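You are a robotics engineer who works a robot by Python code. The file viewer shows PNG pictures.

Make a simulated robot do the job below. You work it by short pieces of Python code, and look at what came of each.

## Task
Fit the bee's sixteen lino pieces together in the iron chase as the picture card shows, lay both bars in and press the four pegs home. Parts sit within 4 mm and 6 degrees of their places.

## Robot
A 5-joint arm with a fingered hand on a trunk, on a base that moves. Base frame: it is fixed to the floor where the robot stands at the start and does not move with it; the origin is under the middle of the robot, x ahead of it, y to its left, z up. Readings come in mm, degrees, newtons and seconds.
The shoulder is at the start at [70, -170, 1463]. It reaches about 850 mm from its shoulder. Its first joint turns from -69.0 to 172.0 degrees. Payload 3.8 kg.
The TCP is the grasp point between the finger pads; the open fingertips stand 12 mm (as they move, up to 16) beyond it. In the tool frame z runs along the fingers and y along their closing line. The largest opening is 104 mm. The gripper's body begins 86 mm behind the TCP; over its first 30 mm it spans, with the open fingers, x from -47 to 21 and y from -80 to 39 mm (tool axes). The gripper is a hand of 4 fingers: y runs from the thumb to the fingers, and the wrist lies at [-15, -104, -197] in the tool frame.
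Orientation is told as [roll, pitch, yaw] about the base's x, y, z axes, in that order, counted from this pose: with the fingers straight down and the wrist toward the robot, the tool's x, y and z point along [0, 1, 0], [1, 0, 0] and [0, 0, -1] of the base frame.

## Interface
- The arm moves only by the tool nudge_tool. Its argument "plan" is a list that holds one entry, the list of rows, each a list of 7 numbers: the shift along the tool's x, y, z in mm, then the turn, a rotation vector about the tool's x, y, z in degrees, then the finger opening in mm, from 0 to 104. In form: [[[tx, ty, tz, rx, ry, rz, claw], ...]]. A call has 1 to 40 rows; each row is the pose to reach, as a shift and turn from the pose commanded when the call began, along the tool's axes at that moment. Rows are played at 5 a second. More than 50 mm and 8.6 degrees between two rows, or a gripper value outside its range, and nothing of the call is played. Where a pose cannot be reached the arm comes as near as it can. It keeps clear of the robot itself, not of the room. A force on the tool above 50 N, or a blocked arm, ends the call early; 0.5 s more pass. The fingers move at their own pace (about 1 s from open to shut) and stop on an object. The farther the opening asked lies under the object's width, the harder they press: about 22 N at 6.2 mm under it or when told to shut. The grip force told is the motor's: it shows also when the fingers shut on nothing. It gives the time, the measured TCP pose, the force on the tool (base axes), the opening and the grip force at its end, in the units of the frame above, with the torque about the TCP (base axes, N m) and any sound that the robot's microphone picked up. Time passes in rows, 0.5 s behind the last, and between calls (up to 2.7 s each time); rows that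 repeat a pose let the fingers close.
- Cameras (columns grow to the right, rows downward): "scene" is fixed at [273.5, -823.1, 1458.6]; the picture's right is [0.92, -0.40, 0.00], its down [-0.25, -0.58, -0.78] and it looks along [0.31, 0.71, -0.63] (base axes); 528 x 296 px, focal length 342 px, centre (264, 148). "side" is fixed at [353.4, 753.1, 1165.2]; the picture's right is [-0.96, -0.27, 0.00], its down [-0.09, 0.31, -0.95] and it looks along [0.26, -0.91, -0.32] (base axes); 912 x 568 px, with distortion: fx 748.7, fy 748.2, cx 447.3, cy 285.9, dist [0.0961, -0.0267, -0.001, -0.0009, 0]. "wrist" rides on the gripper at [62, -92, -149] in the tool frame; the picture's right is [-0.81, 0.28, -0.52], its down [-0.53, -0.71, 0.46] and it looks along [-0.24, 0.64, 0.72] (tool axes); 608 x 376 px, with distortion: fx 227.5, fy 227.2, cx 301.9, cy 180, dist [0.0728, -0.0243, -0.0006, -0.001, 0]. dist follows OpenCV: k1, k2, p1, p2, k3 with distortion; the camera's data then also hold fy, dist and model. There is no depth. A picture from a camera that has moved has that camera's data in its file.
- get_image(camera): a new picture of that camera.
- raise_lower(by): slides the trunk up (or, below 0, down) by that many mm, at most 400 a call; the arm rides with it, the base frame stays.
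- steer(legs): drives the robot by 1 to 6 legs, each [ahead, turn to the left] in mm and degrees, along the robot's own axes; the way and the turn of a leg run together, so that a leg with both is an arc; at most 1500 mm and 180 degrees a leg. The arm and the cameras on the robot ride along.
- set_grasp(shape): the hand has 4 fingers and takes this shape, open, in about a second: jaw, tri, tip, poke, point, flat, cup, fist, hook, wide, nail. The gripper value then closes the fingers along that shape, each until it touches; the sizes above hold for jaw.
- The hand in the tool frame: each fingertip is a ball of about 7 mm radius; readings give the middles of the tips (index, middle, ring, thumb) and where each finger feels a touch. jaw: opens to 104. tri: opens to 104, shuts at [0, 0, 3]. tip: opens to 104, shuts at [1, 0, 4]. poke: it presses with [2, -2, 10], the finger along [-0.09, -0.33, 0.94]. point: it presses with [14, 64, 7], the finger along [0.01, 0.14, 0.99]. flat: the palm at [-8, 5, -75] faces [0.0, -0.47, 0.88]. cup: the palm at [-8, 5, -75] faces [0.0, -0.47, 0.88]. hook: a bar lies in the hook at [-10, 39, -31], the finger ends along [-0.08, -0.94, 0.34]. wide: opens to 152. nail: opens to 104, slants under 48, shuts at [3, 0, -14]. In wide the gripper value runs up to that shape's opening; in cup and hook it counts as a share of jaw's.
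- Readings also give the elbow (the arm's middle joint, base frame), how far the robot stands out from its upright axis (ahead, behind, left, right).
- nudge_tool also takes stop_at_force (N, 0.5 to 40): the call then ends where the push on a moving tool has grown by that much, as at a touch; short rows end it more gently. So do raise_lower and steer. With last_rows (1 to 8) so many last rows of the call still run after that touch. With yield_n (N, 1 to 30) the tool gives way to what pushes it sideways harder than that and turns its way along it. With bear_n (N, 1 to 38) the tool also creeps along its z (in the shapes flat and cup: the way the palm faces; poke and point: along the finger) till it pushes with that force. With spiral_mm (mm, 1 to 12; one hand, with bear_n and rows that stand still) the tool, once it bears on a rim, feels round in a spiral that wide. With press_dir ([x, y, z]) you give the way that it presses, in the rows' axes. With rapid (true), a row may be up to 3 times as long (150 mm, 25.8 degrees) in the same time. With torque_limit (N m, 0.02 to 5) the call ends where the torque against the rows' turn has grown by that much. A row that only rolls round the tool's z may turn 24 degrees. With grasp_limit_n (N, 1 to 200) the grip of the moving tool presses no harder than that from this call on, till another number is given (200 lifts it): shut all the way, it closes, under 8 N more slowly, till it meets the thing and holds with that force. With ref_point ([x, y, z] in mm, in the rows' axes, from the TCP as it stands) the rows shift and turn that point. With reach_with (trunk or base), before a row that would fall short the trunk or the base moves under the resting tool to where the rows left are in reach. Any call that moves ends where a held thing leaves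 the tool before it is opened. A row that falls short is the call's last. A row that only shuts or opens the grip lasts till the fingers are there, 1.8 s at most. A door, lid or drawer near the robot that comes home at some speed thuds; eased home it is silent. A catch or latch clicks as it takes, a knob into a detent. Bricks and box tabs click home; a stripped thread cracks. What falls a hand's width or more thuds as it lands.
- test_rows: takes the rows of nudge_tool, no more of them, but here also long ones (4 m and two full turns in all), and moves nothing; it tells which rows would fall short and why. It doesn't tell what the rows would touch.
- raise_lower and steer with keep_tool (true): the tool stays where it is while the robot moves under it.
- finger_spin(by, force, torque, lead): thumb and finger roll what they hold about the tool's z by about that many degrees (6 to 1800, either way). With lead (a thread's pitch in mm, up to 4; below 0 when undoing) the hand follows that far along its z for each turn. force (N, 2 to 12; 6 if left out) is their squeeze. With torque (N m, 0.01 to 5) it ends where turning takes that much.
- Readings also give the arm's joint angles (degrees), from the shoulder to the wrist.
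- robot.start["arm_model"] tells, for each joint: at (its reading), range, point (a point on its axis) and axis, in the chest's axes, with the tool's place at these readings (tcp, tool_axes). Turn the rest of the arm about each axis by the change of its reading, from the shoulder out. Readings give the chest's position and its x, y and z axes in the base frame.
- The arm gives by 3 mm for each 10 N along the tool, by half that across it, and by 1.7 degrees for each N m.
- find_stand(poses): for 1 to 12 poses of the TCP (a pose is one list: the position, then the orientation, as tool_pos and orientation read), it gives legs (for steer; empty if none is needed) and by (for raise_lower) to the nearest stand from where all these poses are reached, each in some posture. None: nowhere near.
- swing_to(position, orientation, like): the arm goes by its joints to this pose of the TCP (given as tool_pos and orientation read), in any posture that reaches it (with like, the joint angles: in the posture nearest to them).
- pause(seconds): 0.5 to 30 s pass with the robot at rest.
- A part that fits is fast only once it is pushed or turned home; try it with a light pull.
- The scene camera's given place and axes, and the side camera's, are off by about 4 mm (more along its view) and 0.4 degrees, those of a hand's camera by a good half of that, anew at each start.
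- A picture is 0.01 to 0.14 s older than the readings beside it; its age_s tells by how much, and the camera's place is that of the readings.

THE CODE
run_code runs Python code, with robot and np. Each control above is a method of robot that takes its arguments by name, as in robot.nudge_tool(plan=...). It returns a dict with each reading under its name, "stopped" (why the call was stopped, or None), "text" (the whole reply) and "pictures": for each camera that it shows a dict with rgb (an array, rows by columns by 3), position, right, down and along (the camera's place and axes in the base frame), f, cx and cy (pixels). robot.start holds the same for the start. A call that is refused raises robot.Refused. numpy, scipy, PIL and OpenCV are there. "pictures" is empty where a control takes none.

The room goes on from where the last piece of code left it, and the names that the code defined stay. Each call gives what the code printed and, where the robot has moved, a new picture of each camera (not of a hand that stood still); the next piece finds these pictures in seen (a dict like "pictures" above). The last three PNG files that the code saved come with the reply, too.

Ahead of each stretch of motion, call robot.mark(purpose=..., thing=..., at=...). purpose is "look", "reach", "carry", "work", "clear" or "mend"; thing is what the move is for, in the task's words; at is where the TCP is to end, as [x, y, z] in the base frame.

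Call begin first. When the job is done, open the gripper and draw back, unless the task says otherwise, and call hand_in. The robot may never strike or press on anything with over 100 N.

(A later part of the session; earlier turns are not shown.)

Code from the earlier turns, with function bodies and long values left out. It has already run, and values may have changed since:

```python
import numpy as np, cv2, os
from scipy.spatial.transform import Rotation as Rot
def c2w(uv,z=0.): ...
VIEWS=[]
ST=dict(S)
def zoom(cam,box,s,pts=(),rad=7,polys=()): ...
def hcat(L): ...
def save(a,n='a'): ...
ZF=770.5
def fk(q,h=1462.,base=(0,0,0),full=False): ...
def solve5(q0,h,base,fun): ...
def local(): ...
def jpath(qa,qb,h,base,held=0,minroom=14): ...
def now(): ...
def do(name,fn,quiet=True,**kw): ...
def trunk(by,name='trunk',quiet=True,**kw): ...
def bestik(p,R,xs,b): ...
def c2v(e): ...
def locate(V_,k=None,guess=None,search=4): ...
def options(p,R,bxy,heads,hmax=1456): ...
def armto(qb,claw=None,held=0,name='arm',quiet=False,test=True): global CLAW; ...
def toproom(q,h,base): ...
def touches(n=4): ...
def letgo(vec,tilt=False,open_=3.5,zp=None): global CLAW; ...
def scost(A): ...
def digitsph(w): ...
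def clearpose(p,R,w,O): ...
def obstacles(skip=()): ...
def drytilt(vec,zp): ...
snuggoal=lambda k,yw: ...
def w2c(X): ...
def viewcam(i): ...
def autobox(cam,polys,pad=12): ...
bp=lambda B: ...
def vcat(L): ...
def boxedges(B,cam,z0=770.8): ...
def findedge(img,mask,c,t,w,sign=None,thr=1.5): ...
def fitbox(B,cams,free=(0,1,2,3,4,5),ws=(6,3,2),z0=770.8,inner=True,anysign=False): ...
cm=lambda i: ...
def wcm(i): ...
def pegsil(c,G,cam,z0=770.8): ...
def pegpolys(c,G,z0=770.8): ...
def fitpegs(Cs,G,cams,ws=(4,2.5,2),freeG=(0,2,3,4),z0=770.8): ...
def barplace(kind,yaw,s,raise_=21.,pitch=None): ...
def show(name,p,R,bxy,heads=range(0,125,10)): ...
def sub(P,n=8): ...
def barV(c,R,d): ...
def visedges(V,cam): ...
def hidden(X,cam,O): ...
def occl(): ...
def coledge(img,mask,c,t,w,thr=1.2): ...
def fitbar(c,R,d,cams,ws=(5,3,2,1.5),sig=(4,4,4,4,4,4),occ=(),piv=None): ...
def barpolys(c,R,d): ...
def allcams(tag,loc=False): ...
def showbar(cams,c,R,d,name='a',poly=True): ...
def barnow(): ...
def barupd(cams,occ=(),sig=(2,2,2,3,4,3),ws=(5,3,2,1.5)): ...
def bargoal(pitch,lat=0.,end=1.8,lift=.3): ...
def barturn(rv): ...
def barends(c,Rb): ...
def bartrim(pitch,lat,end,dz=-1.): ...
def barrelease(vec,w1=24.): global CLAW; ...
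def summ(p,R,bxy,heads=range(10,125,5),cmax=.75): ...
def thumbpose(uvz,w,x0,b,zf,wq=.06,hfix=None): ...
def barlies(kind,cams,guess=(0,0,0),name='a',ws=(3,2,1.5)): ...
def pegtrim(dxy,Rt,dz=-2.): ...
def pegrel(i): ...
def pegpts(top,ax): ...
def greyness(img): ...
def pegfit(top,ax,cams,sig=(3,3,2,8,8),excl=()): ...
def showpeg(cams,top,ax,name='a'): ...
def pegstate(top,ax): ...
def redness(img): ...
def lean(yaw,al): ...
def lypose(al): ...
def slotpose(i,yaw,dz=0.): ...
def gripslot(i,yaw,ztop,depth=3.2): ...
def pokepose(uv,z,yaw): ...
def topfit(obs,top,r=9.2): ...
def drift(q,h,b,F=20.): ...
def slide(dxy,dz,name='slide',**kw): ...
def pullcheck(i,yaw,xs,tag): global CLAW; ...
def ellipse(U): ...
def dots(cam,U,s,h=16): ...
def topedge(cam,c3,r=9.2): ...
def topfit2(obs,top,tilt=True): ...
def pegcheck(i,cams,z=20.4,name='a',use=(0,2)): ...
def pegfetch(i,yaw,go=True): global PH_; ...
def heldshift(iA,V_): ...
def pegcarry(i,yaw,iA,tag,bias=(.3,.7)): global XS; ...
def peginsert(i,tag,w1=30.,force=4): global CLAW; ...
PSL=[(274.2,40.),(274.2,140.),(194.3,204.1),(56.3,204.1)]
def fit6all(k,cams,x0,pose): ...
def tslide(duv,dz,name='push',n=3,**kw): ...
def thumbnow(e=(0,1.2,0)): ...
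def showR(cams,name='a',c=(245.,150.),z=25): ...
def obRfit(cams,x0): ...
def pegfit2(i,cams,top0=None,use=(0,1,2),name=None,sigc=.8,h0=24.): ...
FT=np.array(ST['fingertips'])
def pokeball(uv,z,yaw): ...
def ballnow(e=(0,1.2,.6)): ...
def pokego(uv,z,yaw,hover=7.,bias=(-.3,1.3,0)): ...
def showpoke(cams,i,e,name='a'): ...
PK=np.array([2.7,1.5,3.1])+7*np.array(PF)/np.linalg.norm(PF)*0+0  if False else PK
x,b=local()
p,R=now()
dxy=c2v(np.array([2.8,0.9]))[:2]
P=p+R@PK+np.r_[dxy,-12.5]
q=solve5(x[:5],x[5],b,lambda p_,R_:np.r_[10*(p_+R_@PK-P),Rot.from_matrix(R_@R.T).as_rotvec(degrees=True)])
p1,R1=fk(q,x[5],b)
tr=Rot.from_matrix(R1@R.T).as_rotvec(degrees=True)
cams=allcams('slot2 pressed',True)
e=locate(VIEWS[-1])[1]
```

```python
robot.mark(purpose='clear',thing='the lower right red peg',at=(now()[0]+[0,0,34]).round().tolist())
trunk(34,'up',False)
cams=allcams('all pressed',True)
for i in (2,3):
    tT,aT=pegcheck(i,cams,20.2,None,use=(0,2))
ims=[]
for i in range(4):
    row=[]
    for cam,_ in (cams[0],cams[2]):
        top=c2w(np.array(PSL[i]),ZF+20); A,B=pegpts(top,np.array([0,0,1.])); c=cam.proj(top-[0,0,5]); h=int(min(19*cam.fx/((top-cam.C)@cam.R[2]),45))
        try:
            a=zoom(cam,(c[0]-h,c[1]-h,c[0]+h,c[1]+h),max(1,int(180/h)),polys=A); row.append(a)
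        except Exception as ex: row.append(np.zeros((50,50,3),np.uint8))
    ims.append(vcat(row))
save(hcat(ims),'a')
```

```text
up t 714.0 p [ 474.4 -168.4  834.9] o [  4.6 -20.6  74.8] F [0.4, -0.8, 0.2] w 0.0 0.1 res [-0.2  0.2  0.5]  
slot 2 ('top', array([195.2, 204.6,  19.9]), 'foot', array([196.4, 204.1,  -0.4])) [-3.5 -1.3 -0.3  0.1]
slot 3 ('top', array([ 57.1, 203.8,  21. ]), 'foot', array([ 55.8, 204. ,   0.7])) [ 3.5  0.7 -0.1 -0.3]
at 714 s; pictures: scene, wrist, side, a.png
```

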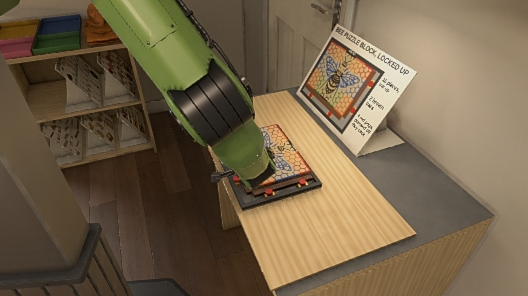

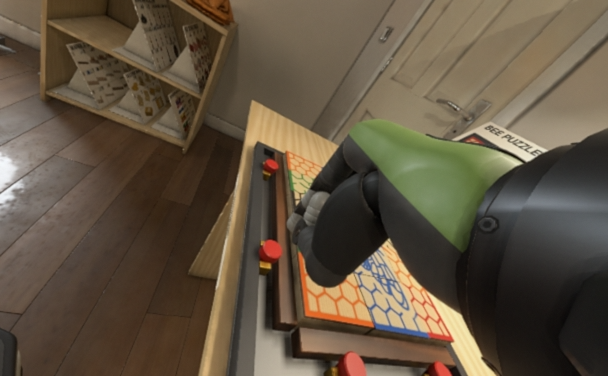

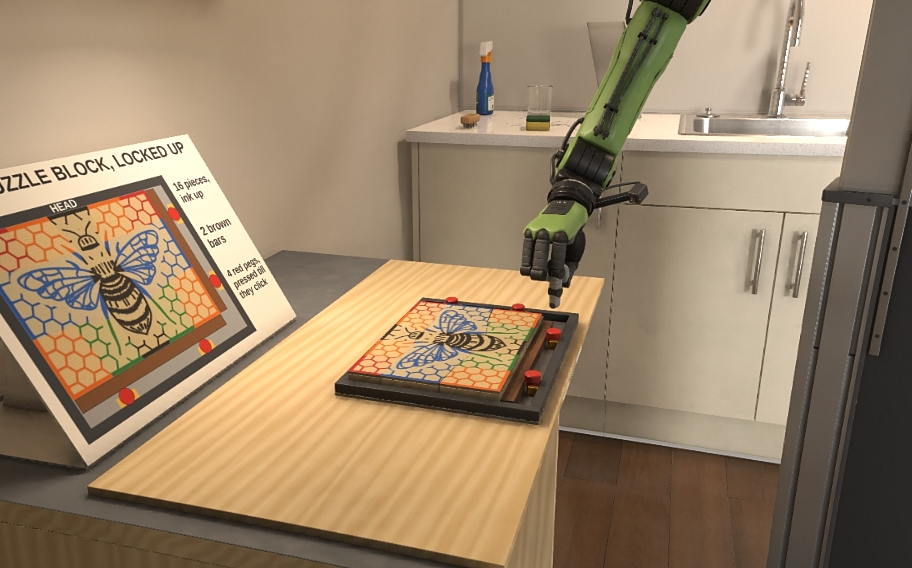

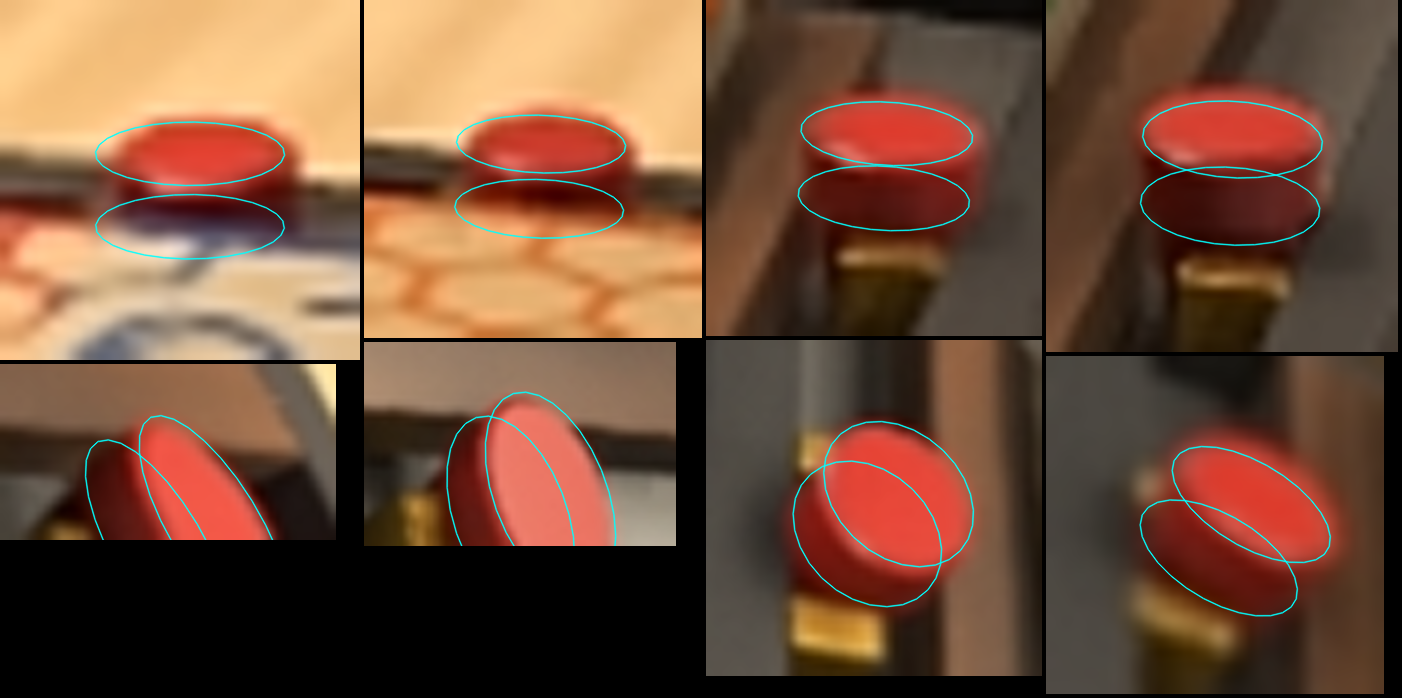

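```python
idx=[i for i in range(288,len(VIEWS)) if VIEWS[i]['name']=='side'][:9]+[len(VIEWS)-3]
ims=[]
for i in idx:
    cam=viewcam(i); top=c2w(np.array(PSL[3]),ZF+20); A,B=pegpts(top,np.array([0,0,1.])); c=cam.proj(top-[0,0,3]); h=19
    a=zoom(cam,(c[0]-h,c[1]-h,c[0]+h,c[1]+h),8,polys=A[:1]); cv2.putText(a,VIEWS[i]['tag'],(4,16),0,.55,(255,255,255),1); ims.append(a); print(i,VIEWS[i]['tag'],VIEWS[i]['st']['t'],VIEWS[i]['st']['wrist_force'])
save(vcat([hcat(ims[:5]),hcat(ims[5:])]),'a')
x,b=local()
for yw in (60,65,70,75,80):
    pp,Rp=pokeball(PSL[3],ZF+21,yw); o=options(pp,Rp,b[:2],[b[2]],1480)
    if len(o): print(yw,o[0].round(1),drift(o[0][:5],o[0][5],b))
print(x.round(1))
```

```text
290 pressed 607.8 [2.0, 1.1, 8.6]
293 seated slot3 613.0 [0.7, 0.1, -0.1]
298 after pull 3 621.9 [-0.3, -0.4, 0.1]
302 held peg1 629.2 [-0.5, -0.2, 0.3]
306 over slot2 634.0 [0.0, 0.3, -0.1]
309 over slot2 634.8 [-0.6, 0.5, 0.3]
313 left in slot2 638.1 [0.0, 0.2, -0.4]
316 slot2 proud 639.3 [-1.0, -0.2, 0.2]
321 held peg2 647.3 [0.2, 1.1, 0.4]
411 all pressed 714.0 [0.4, -0.8, 0.2]
65 [ -29.3   29.    87.1   -1.9   36.6 1399.5   72.1    0.3] [1.5 1.8 3.6]
70 [ -35.8   38.8  100.    -7.    43.8 1340.1   72.1    0.3] [0.6 2.3 3.4]
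75 [ -39.4   46.7  104.9   -6.7   48.6 1308.5   72.1    0.2] [0.2 2.4 3. ]
80 [ -41.8   53.1  106.8   -4.1   51.8 1288.9   72.1    0.2] [0.  2.4 2.7]
[ -41.2   34.    72.5   28.    34.8 1455.3]
at 714 s; pictures: a.png
```

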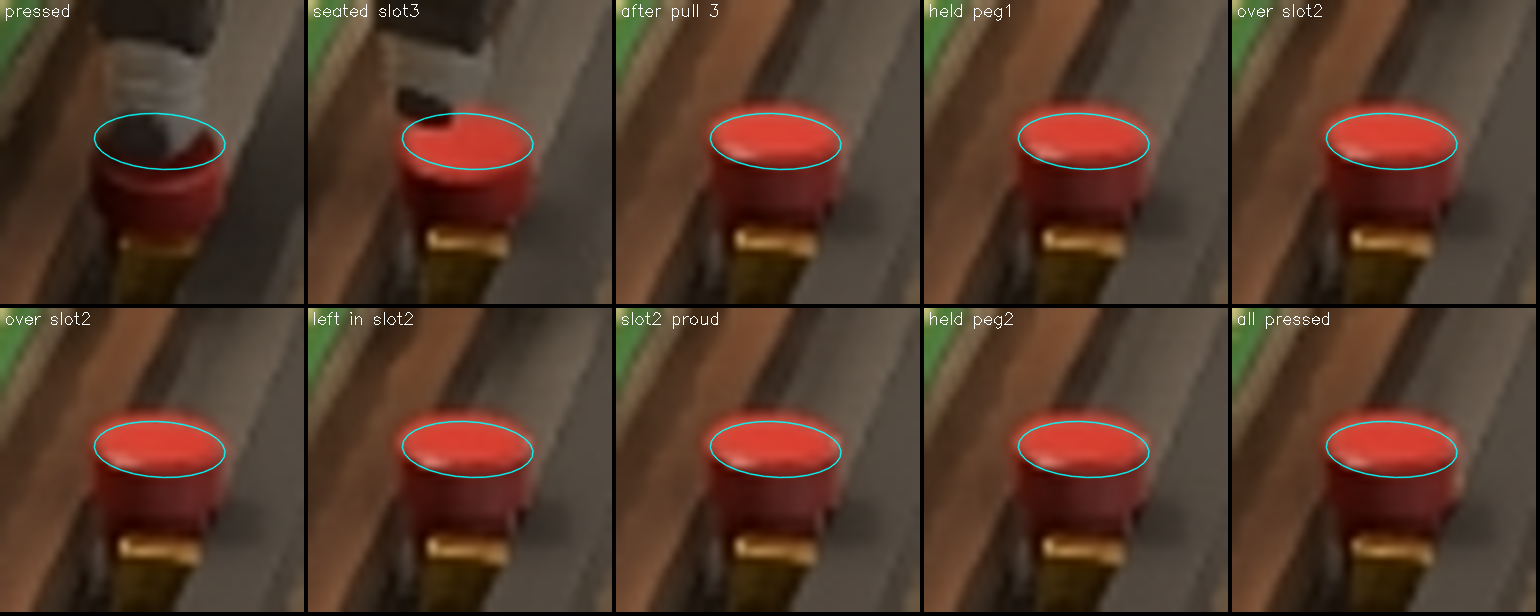

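```python
pp,Rp=pokeball((58.,204.8),ZF+21,68)
robot.mark(purpose='reach',thing='the lower left red peg',at=pp.round().tolist())
FT[0]=[2.7,-.5,2.6]
cams,e=pokego((58.,204.8),ZF+21.,68,hover=6.,bias=(.5,1.3,0)); showpoke(cams,3,e)
```

```text
Traceback (most recent call last):
  File "code229", line 4, in <module>
    cams,e=pokego((58.,204.8),ZF+21.,68,hover=6.,bias=(.5,1.3,0)); showpoke(cams,3,e)
           ~~~~~~^^^^^^^^^^^^^^^^^^^^^^^^^^^^^^^^^^^^^^^^^^^^^^^^
  File "code213", line 5, in pokego
    x,b=local(); pp,Rp=pokeball(uv,z,yaw); xs=options(pp,Rp,b[:2],[b[2]],1480)[0]; xs=bestik(pp-bias,Rp,xs,b)
                                              ~~~~~~~~~~~~~~~~~~~~~~~~~~~~~~~~^^^
IndexError: index 0 is out of bounds for axis 0 with size 0
at 714 s; pictures: none, as the robot has not moved
```

```python
x,b=local()
for yw in (64,66,67,68,69,70,72,75):
    pp,Rp=pokeball((58.,204.8),ZF+21,yw); o=options(pp,Rp,b[:2],[b[2]],1480)
    if len(o):
        Q,info=jpath(x[:5],o[0][:5],x[5],b,0); print(yw,o[0].round(1),drift(o[0][:5],o[0][5],b),info,round(toproom(o[0][:5],x[5],b)))
    else: print(yw,None)
```

```text
64 [ -27.2   26.7   82.2    0.7   34.8 1418.6   72.1    0.4] [1.8 1.5 3.6] {'room': 9, 'tilt': 21, 'length': 145, 'rows': 8} 354
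66 [ -31.    30.9   90.4   -3.3   38.1 1385.8   72.1    0.3] [1.3 2.  3.5] {'room': 9, 'tilt': 21, 'length': 148, 'rows': 8} 354
67 [ -32.5   33.    93.5   -4.7   39.6 1372.2   72.1    0.3] [1.1 2.1 3.5] {'room': 9, 'tilt': 21, 'length': 153, 'rows': 8} 353
68 None
69 [ -34.8   36.9   98.1   -6.4   42.4 1350.1   72.1    0.3] [0.7 2.2 3.4] {'room': 9, 'tilt': 21, 'length': 162, 'rows': 8} 353
70 [ -35.8   38.6   99.7   -6.8   43.6 1341.6   72.1    0.3] [0.6 2.3 3.3] {'room': 9, 'tilt': 21, 'length': 166, 'rows': 9} 352
72 [ -37.5   42.   102.3   -7.    45.7 1326.8   72.1    0.3] [0.4 2.3 3.2] {'room': 9, 'tilt': 21, 'length': 174, 'rows': 9} 352
75 [ -39.4   46.5  104.8   -6.5   48.4 1309.8   72.1    0.2] [0.2 2.4 3. ] {'room': 9, 'tilt': 21, 'length': 184, 'rows': 9} 351
at 714 s; pictures: none, as the robot has not moved
```

```python
cams,e=pokego((58.,204.8),ZF+21.,67,hover=6.,bias=(.5,1.3,0)); showpoke(cams,3,e)
```

```text
up 0.0 {'room': 9, 'tilt': 21, 'length': 150, 'rows': 8} [ 52.  55.  61.  70.  83.  93.  99. 102.]
arm t 716.2 {'room': 9, 'tilt': 21, 'length': 150, 'rows': 8} 8 dq 0.2
bias [ 1.5  1.2 -0.   0.  -0.   0.1] ball [ 58.  203.7  34.5] [2.4, 0.0, 3.8]
at 718 s; pictures: scene, wrist, side, a.png
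```

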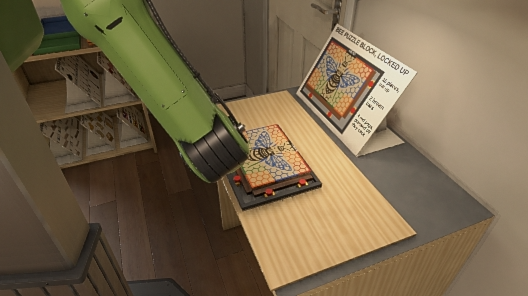

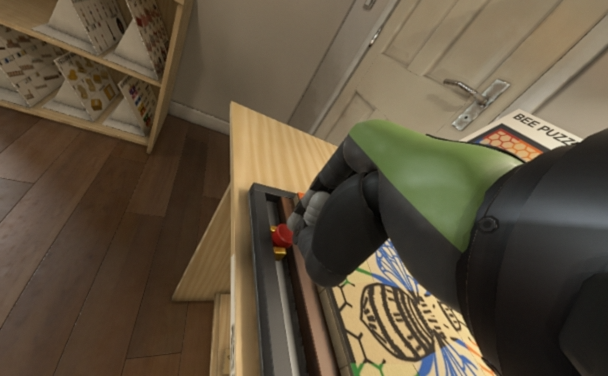

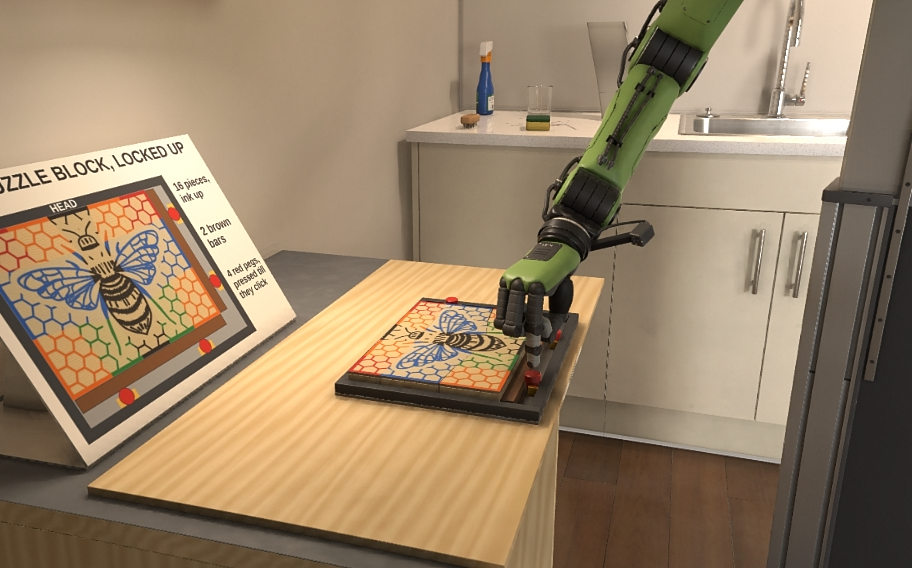

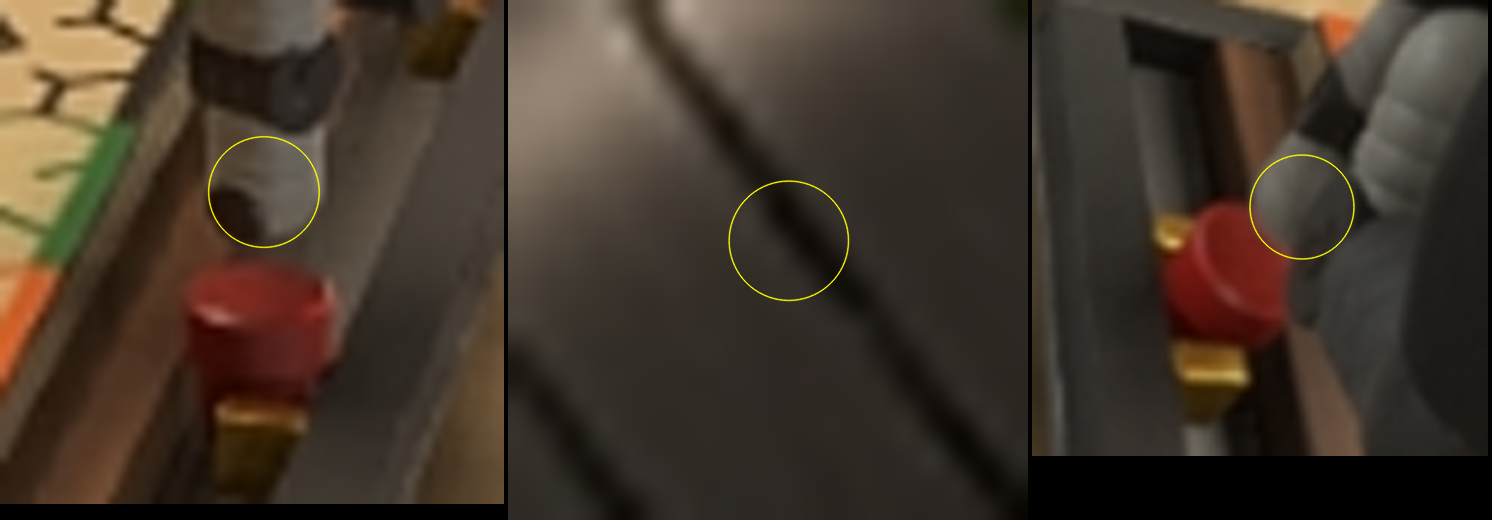

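```python
robot.mark(purpose='work',thing='press the lower left red peg fully home',at=(now()[0]-[0,0,9]).round().tolist())
trunk(-8,'touch',False,stop_at_force=12)
x,b=local(); p,R=now(); dxy=c2v(np.array([2.2,1.1]))[:2]; P=p+R@PK+np.r_[dxy,-6.5]
q=solve5(x[:5],x[5],b,lambda p_,R_:np.r_[10*(p_+R_@PK-P),Rot.from_matrix(R_@R.T).as_rotvec(degrees=True)]); p1,R1=fk(q,x[5],b); tr=Rot.from_matrix(R1@R.T).as_rotvec(degrees=True); print(tr.round(1),(q-x[:5]).round(1))
assert np.linalg.norm(tr)<4
slide(dxy,-6.5,'press',stop_at_force=26)
cams=allcams('slot3 repressed',True); e=locate(VIEWS[-1])[1]; print('ball',ballnow(e[:3]),ST['fingertips'][0],ST.get('touch'))
showpeg(cams,c2w(np.array(PSL[3]),ZF+20.),np.array([0,0,1.]),'a')
```

```text
touch t 719.0 p [477.6 -28.8 804.6] o [  5.5 -19.1  66. ] F [-0.6, -0.6, 1.1] w 0.0 0.0 res [ 0.5 -0.   0.4]  
[ 0.1 -0.1 -0.1] [ 0.3 -0.9 -1.4  1.1 -0.9]
press t 720.1 p [477.  -26.3 802.1] o [  5.4 -19.8  66.1] F [2.8, -0.6, 13.5] w 0.0 0.1 res [-1.  -0.9  0.2]  
ball [ 53.1 202.1  25.8] [1.8, 3.4, 3.6] [[-1.9, 4.2, 9.9], None, None, None]
at 720 s; pictures: scene, wrist, side, a.png
```

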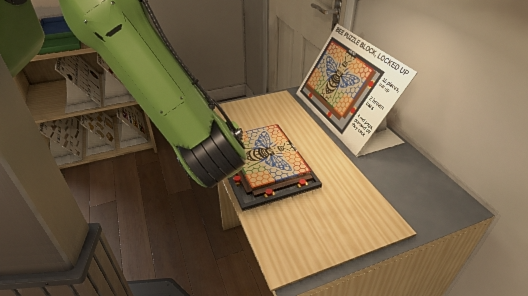

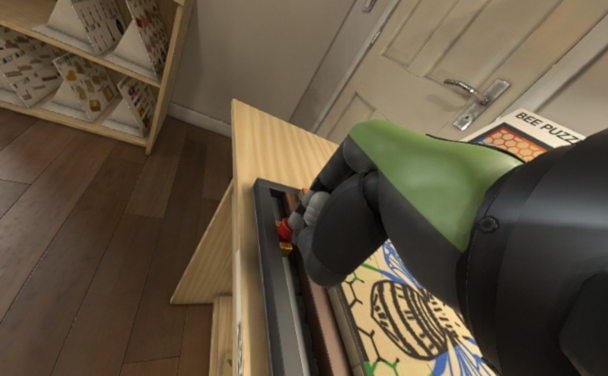

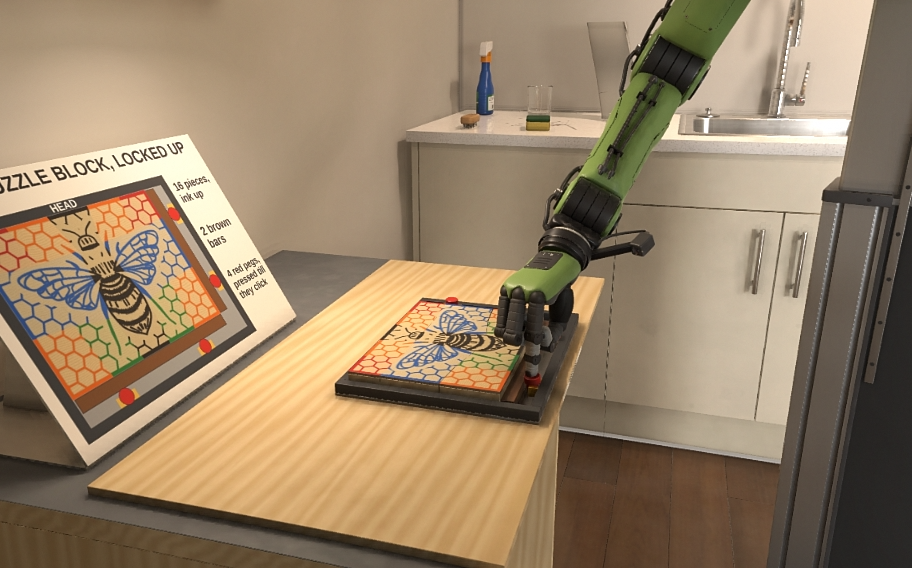

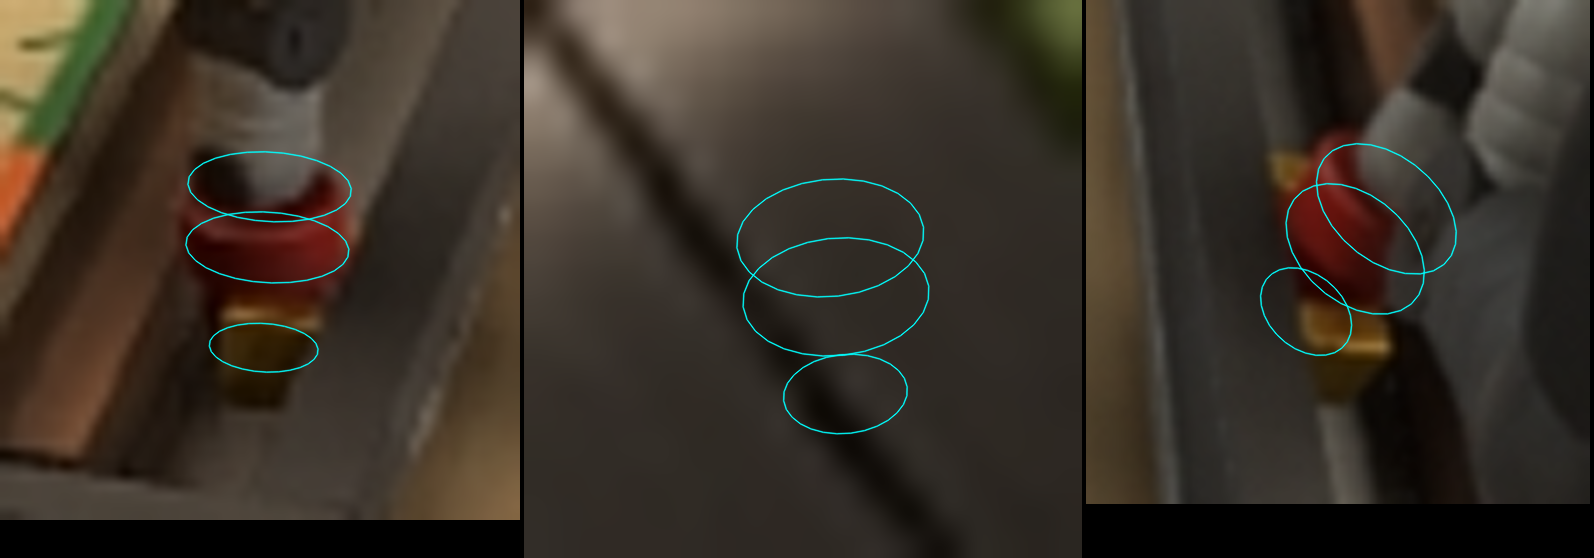

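```python
slide(c2v(np.array([4.0,0.8]))[:2],-.5,'upright')
cams=allcams('slot3 upright',True); e=locate(VIEWS[-1])[1]; print('ball',ballnow(e[:3]),ST['fingertips'][0],ST.get('touch'))
showpeg(cams,c2w(np.array(PSL[3]),ZF+20.),np.array([0,0,1.]),'a')
```

```text
upright t 720.9 p [476.  -28.5 802.2] o [  5.6 -19.8  66.2] F [3.8, 3.3, 13.5] w 0.0 0.1 res [-0.7  1.5  1.3]  
ball [ 54.6 202.4  25.3] [1.5, 3.8, 4.2] [[-0.9, 6.2, 11.3], None, None, None]
at 721 s; pictures: scene, wrist, side, a.png
```

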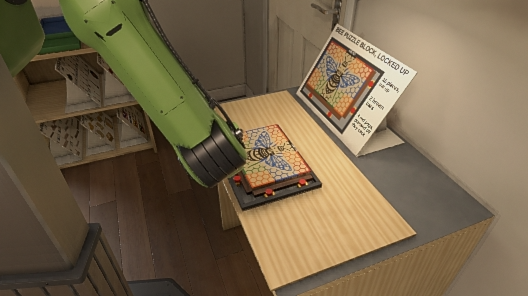

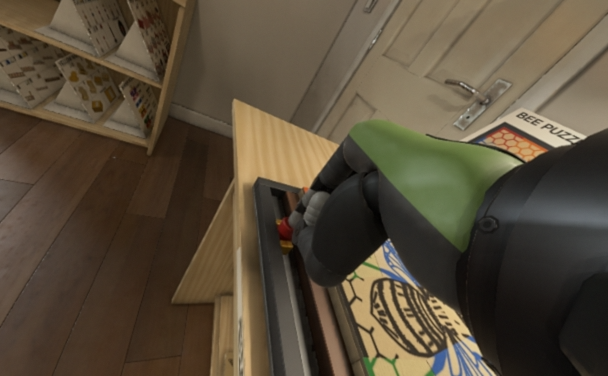

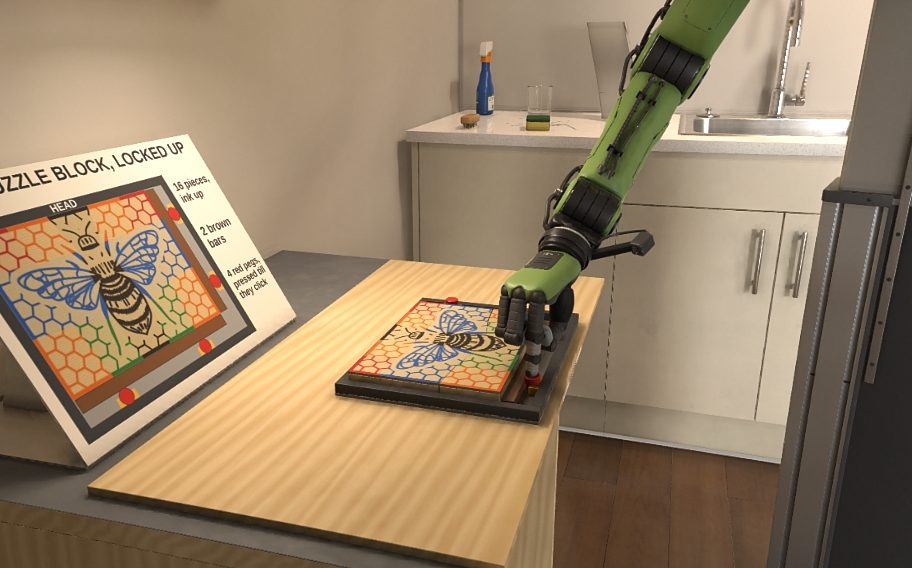

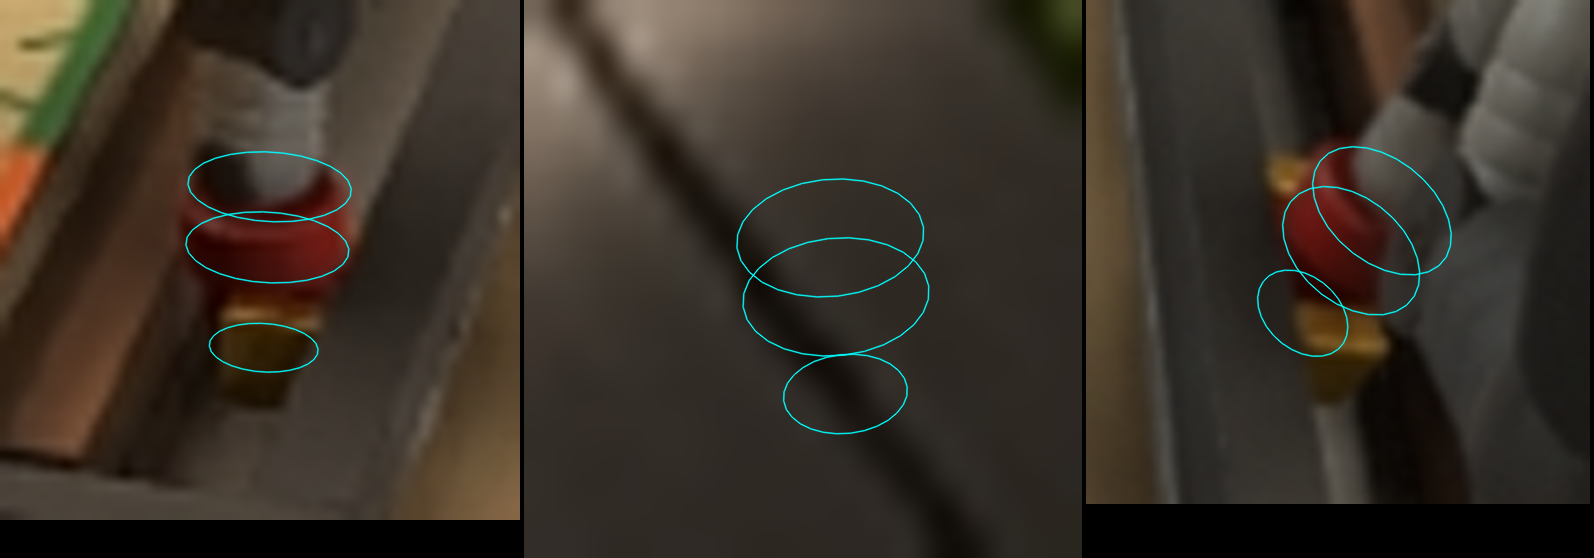

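```python
slide(c2v(np.array([3.5,-0.3]))[:2],0,'upright2')
cams=allcams('slot3 upright2',True); e=locate(VIEWS[-1])[1]; print('ball',ballnow(e[:3]),ST['fingertips'][0],ST.get('touch'))
showpeg(cams,c2w(np.array(PSL[3]),ZF+20.),np.array([0,0,1.]),'a')
```

```text
upright2 t 721.8 p [475.7 -31.9 802.3] o [  6.  -19.7  66.1] F [3.4, 4.3, 13.5] w 0.0 0.0 res [-0.8  0.8  0.5]  
ball [ 56.8 203.   25.6] [2.4, 4.3, 4.2] [[2.5, 7.2, 12.2], None, None, None]
at 722 s; pictures: scene, wrist, side, a.png
```

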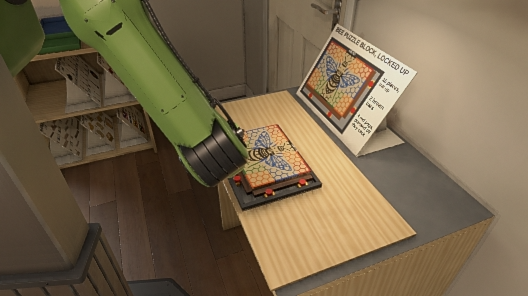

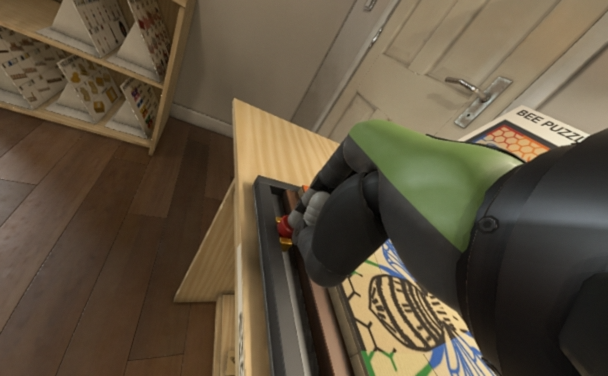

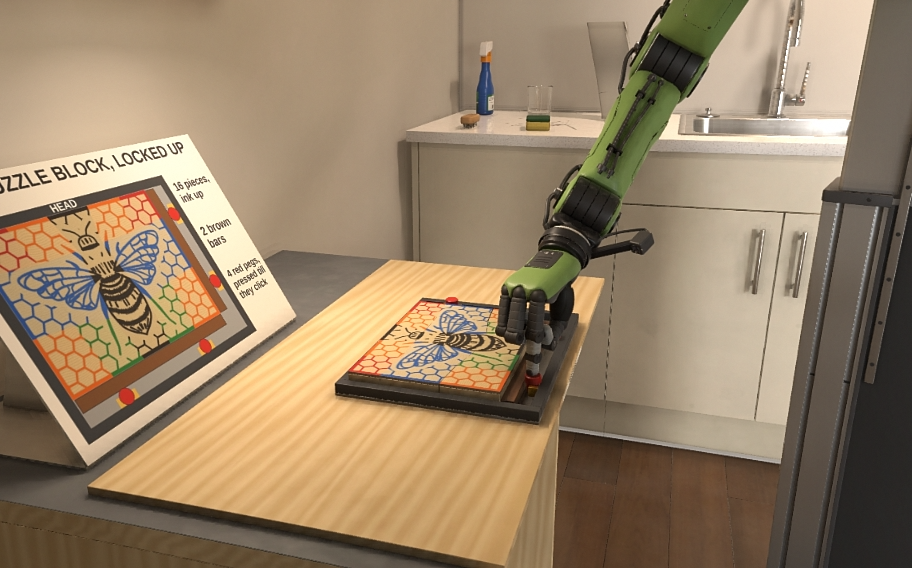

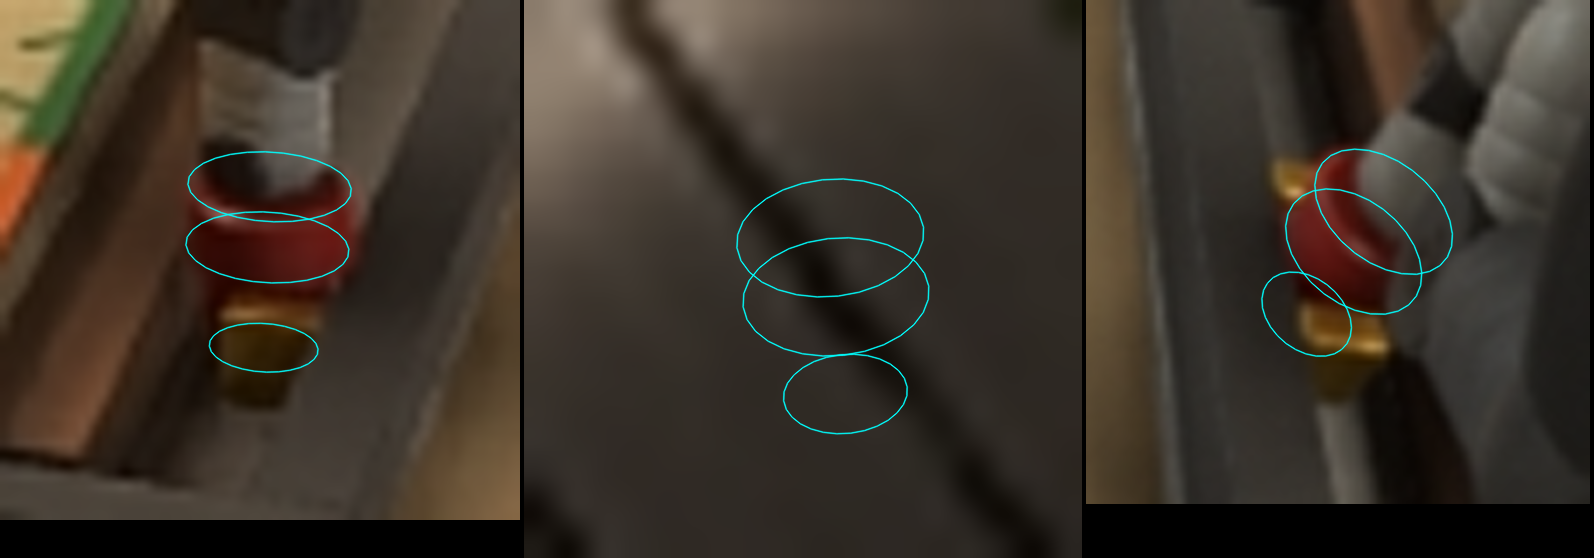

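```python
robot.mark(purpose='clear',thing='the lower left red peg',at=(now()[0]+[0,0,40]).round().tolist())
slide(c2v(np.array([-7.2,-0.8]))[:2],7.5,'unload')
x,b=local()
for yw in (80,85,89,95):
    ps,Rs=gripslot(2,yw,ZF+20,2.4); o=options(ps,Rs,b[:2],[b[2]],1480); print(yw,o.round(1))
for hd in (50,55,57,60,64):
    for i in (1,0):
        for yw in (0,10,15):
            ps,Rs=gripslot(i,yw,ZF+20,2.4); o=options(ps,Rs,b[:2],[hd],1480)
            if len(o): print(hd,i,yw,o[0].round(1))
print(x.round(1))
cams=allcams('slot3 unloaded',True); showpeg(cams,c2w(np.array(PSL[3]),ZF+20.),np.array([0,0,1.]),'a')
```

```text
unload t 722.9 p [476.8 -31.3 804.2] o [  5.9 -19.   65.9] F [-0.8, -0.4, 0.4] w 0.0 0.1 res [ 0.8  0.5 -0. ]  
80 [[ -56.4   57.   106.5  -10.8   50.6 1337.8   72.1    0.2]]
85 [[ -58.1   60.6  106.6   -7.7   49.9 1330.5   72.1    0.2]]
89 [[ -59.3   63.4  106.5   -5.2   49.2 1325.4   72.1    0.2]]
95 [[ -61.    67.2  106.2   -1.5   47.9 1318.6   72.1    0.2]]
50 1 0 [ -29.4   42.4  125.3  -78.5   77.2 1258.4   50.     0.3]
50 1 10 [ -31.7   41.5  119.6  -65.3   69.5 1289.5   50.     0.3]
50 1 15 [ -31.7   39.4  114.7  -57.7   63.7 1313.6   50.     0.4]
50 0 0 [ -12.8   33.6   87.1  -53.4   63.8 1373.5   50.     0.5]
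50 0 10 [  -6.2   27.5   63.5  -30.5   49.6 1456.6   50.     0.9]
55 1 0 [ -37.3   49.1  124.3  -75.    90.  1269.3   55.     0.3]
55 1 10 [ -41.2   53.   122.9  -65.1   86.9 1275.3   55.     0.6]
55 1 15 [ -43.2   55.5  122.3  -60.3   85.9 1276.3   55.     1.1]
55 0 0 [ -17.8   37.    84.8  -49.9   72.1 1387.9   55.     0.5]
55 0 10 [ -12.2   31.7   66.8  -31.    58.4 1450.1   55.     0.9]
57 1 0 [ -40.7   52.2  124.3  -73.9   95.7 1271.2   57.     0.4]
57 0 0 [ -19.9   38.3   84.2  -48.7   75.5 1391.7   57.     0.5]
57 0 10 [ -15.1   33.5   68.7  -31.5   62.4 1445.1   57.     0.8]
60 1 0 [ -46.6   57.7  124.6  -72.6  105.3 1271.2   60.     0.6]
60 0 0 [ -23.4   40.3   83.6  -47.3   80.9 1395.5   60.     0.5]
60 0 10 [ -20.    36.7   72.2  -32.6   69.  1434.8   60.     0.8]
60 0 15 [ -61.4   88.9  108.3  -43.5  127.3 1266.4   60.     0.5]
64 0 0 [ -28.5   43.2   83.6  -45.8   88.5 1396.7   64.     0.5]
64 0 10 [ -28.1   42.1   78.3  -34.8   79.6 1413.7   64.     0.7]
64 0 15 [ -55.9   75.2  103.4  -41.4  115.9 1295.2   64.     0.7]
[ -33.    33.    93.2   -4.    40.  1373.6]
at 723 s; pictures: scene, wrist, side, a.png
```

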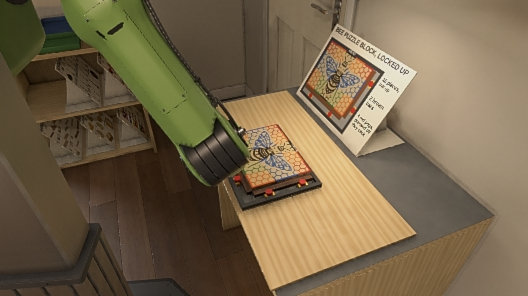

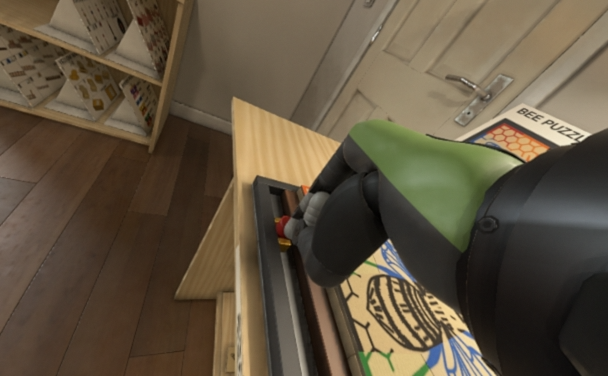

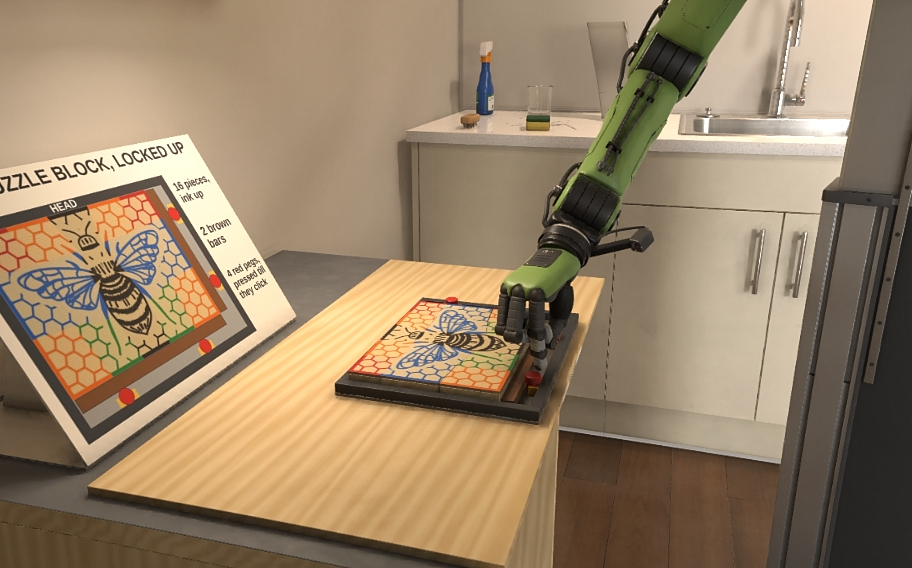

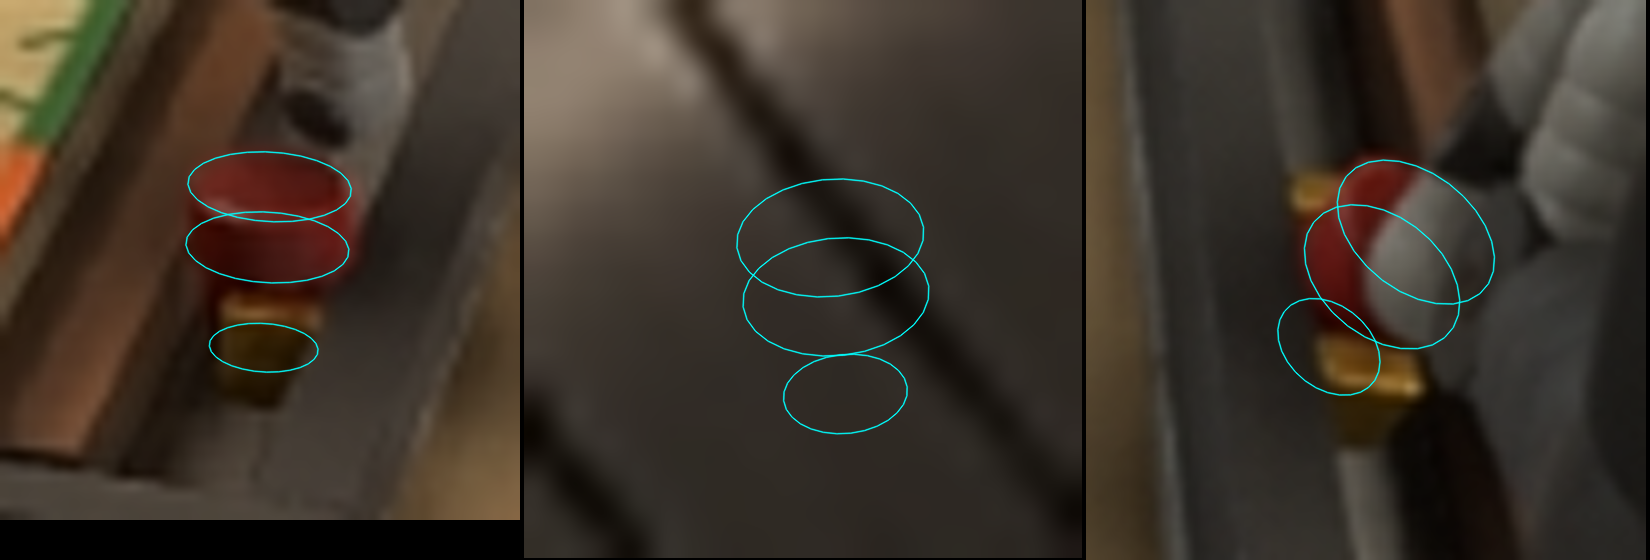

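```python
trunk(42,'up',False)
ps,Rs=gripslot(2,87,ZF+20,2.4); ps=ps+np.r_[c2v(np.array([.6,.3]))[:2],0]
robot.mark(purpose='reach',thing='the lower right red peg, for a light pull',at=ps.round().tolist())
do('shape',robot.set_grasp,False,shape='tip'); CLAW=104.
x,b=local(); xs=options(ps,Rs,b[:2],[b[2]],1480)[0]; xs=bestik(ps-[.8,1.2,0],Rs,xs,b)
Q,info=jpath(x[:5],xs[:5],x[5],b,0); print(x.round(1),xs.round(1),info,[round(fk(q,x[5],b)[0][2]) for q in Q],ST['fingertips'])
```

```text
up t 724.0 p [476.1 -30.5 846.6] o [  6.  -19.1  65.9] F [0.8, 0.2, 0.2] w 0.0 0.1 res [ 0.2  0.3 -1. ]  
shape t 724.9 p [476.2 -30.9 846.5] o [  5.9 -19.1  65.9] F [-1.5, 0.4, 0.0] w 95.5 0.0 res [-0.1  1.1 -0.5]  
[ -33.1   33.1   93.4   -4.1   40.1 1415.1] [ -58.8   61.6  106.4   -6.2   49.2 1329.1] {'room': 22, 'tilt': 20, 'length': 137, 'rows': 8} [849, 854, 861, 867, 873, 878, 881, 882] [[0.3, 55.7, 2.2], [-9.1, -3.8, -47.6], [-24.9, -7.3, -54.7], [-0.2, -55.2, 3.9]]
at 725 s; pictures: scene, wrist, side
```

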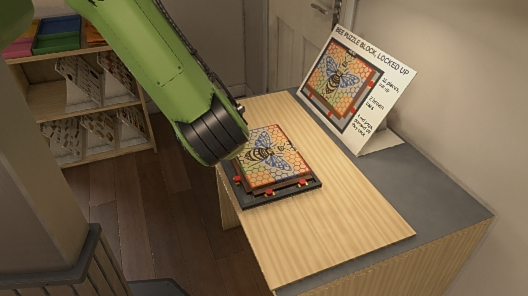

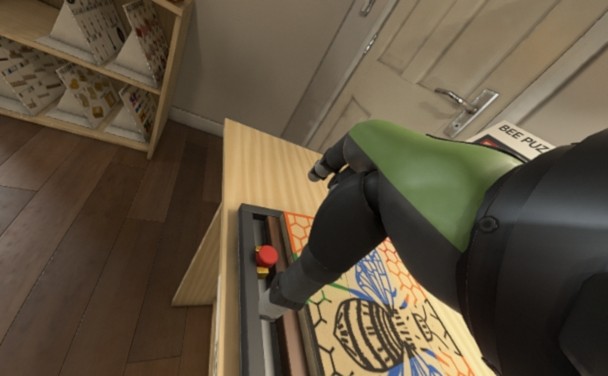

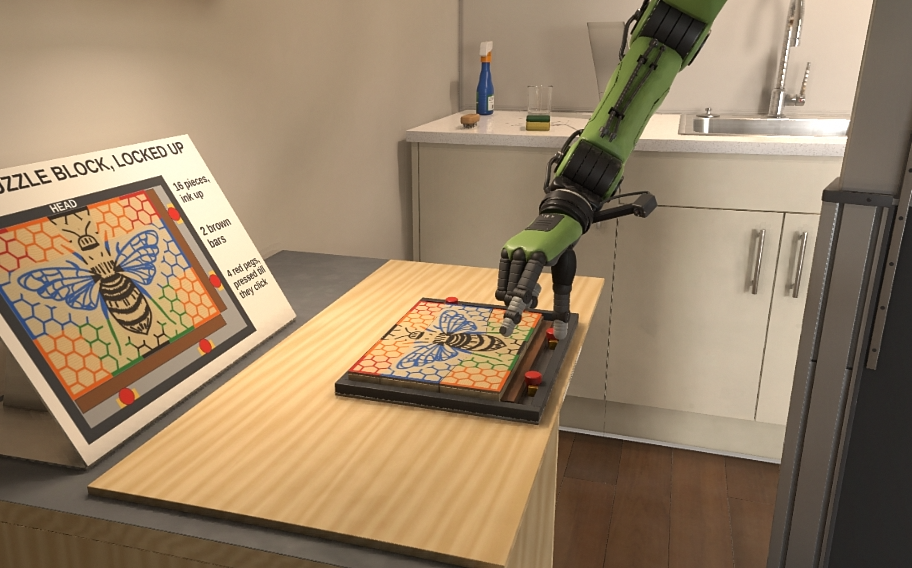

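```python
armto(xs[:5],30.,0)
trunk(ps[2]+16-now()[0][2],'down',True)
cams=allcams('over seated 2',True); e=locate(VIEWS[-1])[1]; p,R=now(); print('bias',e.round(1),'hand off',(p+e[:3]-ps).round(1))
F=p+e[:3]+np.array(ST['fingertips'])@R.T; print([np.r_[w2c(f),f[2]-ZF].round(1) for f in F[[0,3]]])
pegcheck(3,cams,20.,None,use=(0,2))
showpeg(cams,c2w(np.array(PSL[2]),ZF+20.),np.array([0,0,1.]),'a')
```

```text
arm t 727.5 {'room': 22, 'tilt': 20, 'length': 137, 'rows': 8} 8 dq 0.3
bias [ 1.3  1.6  0.3  0.  -0.   0.1] hand off [ 1.   0.7 16.5]
[array([171.3, 202.2,  34.2]), array([216.6, 204.1,  35.3])]
slot 3 ('top', array([ 57.2, 204. ,  19.7]), 'foot', array([ 57.5, 204.3,  -0.6])) [-0.7  0.8 -0.3  0. ]
at 729 s; pictures: scene, wrist, side, a.png
```

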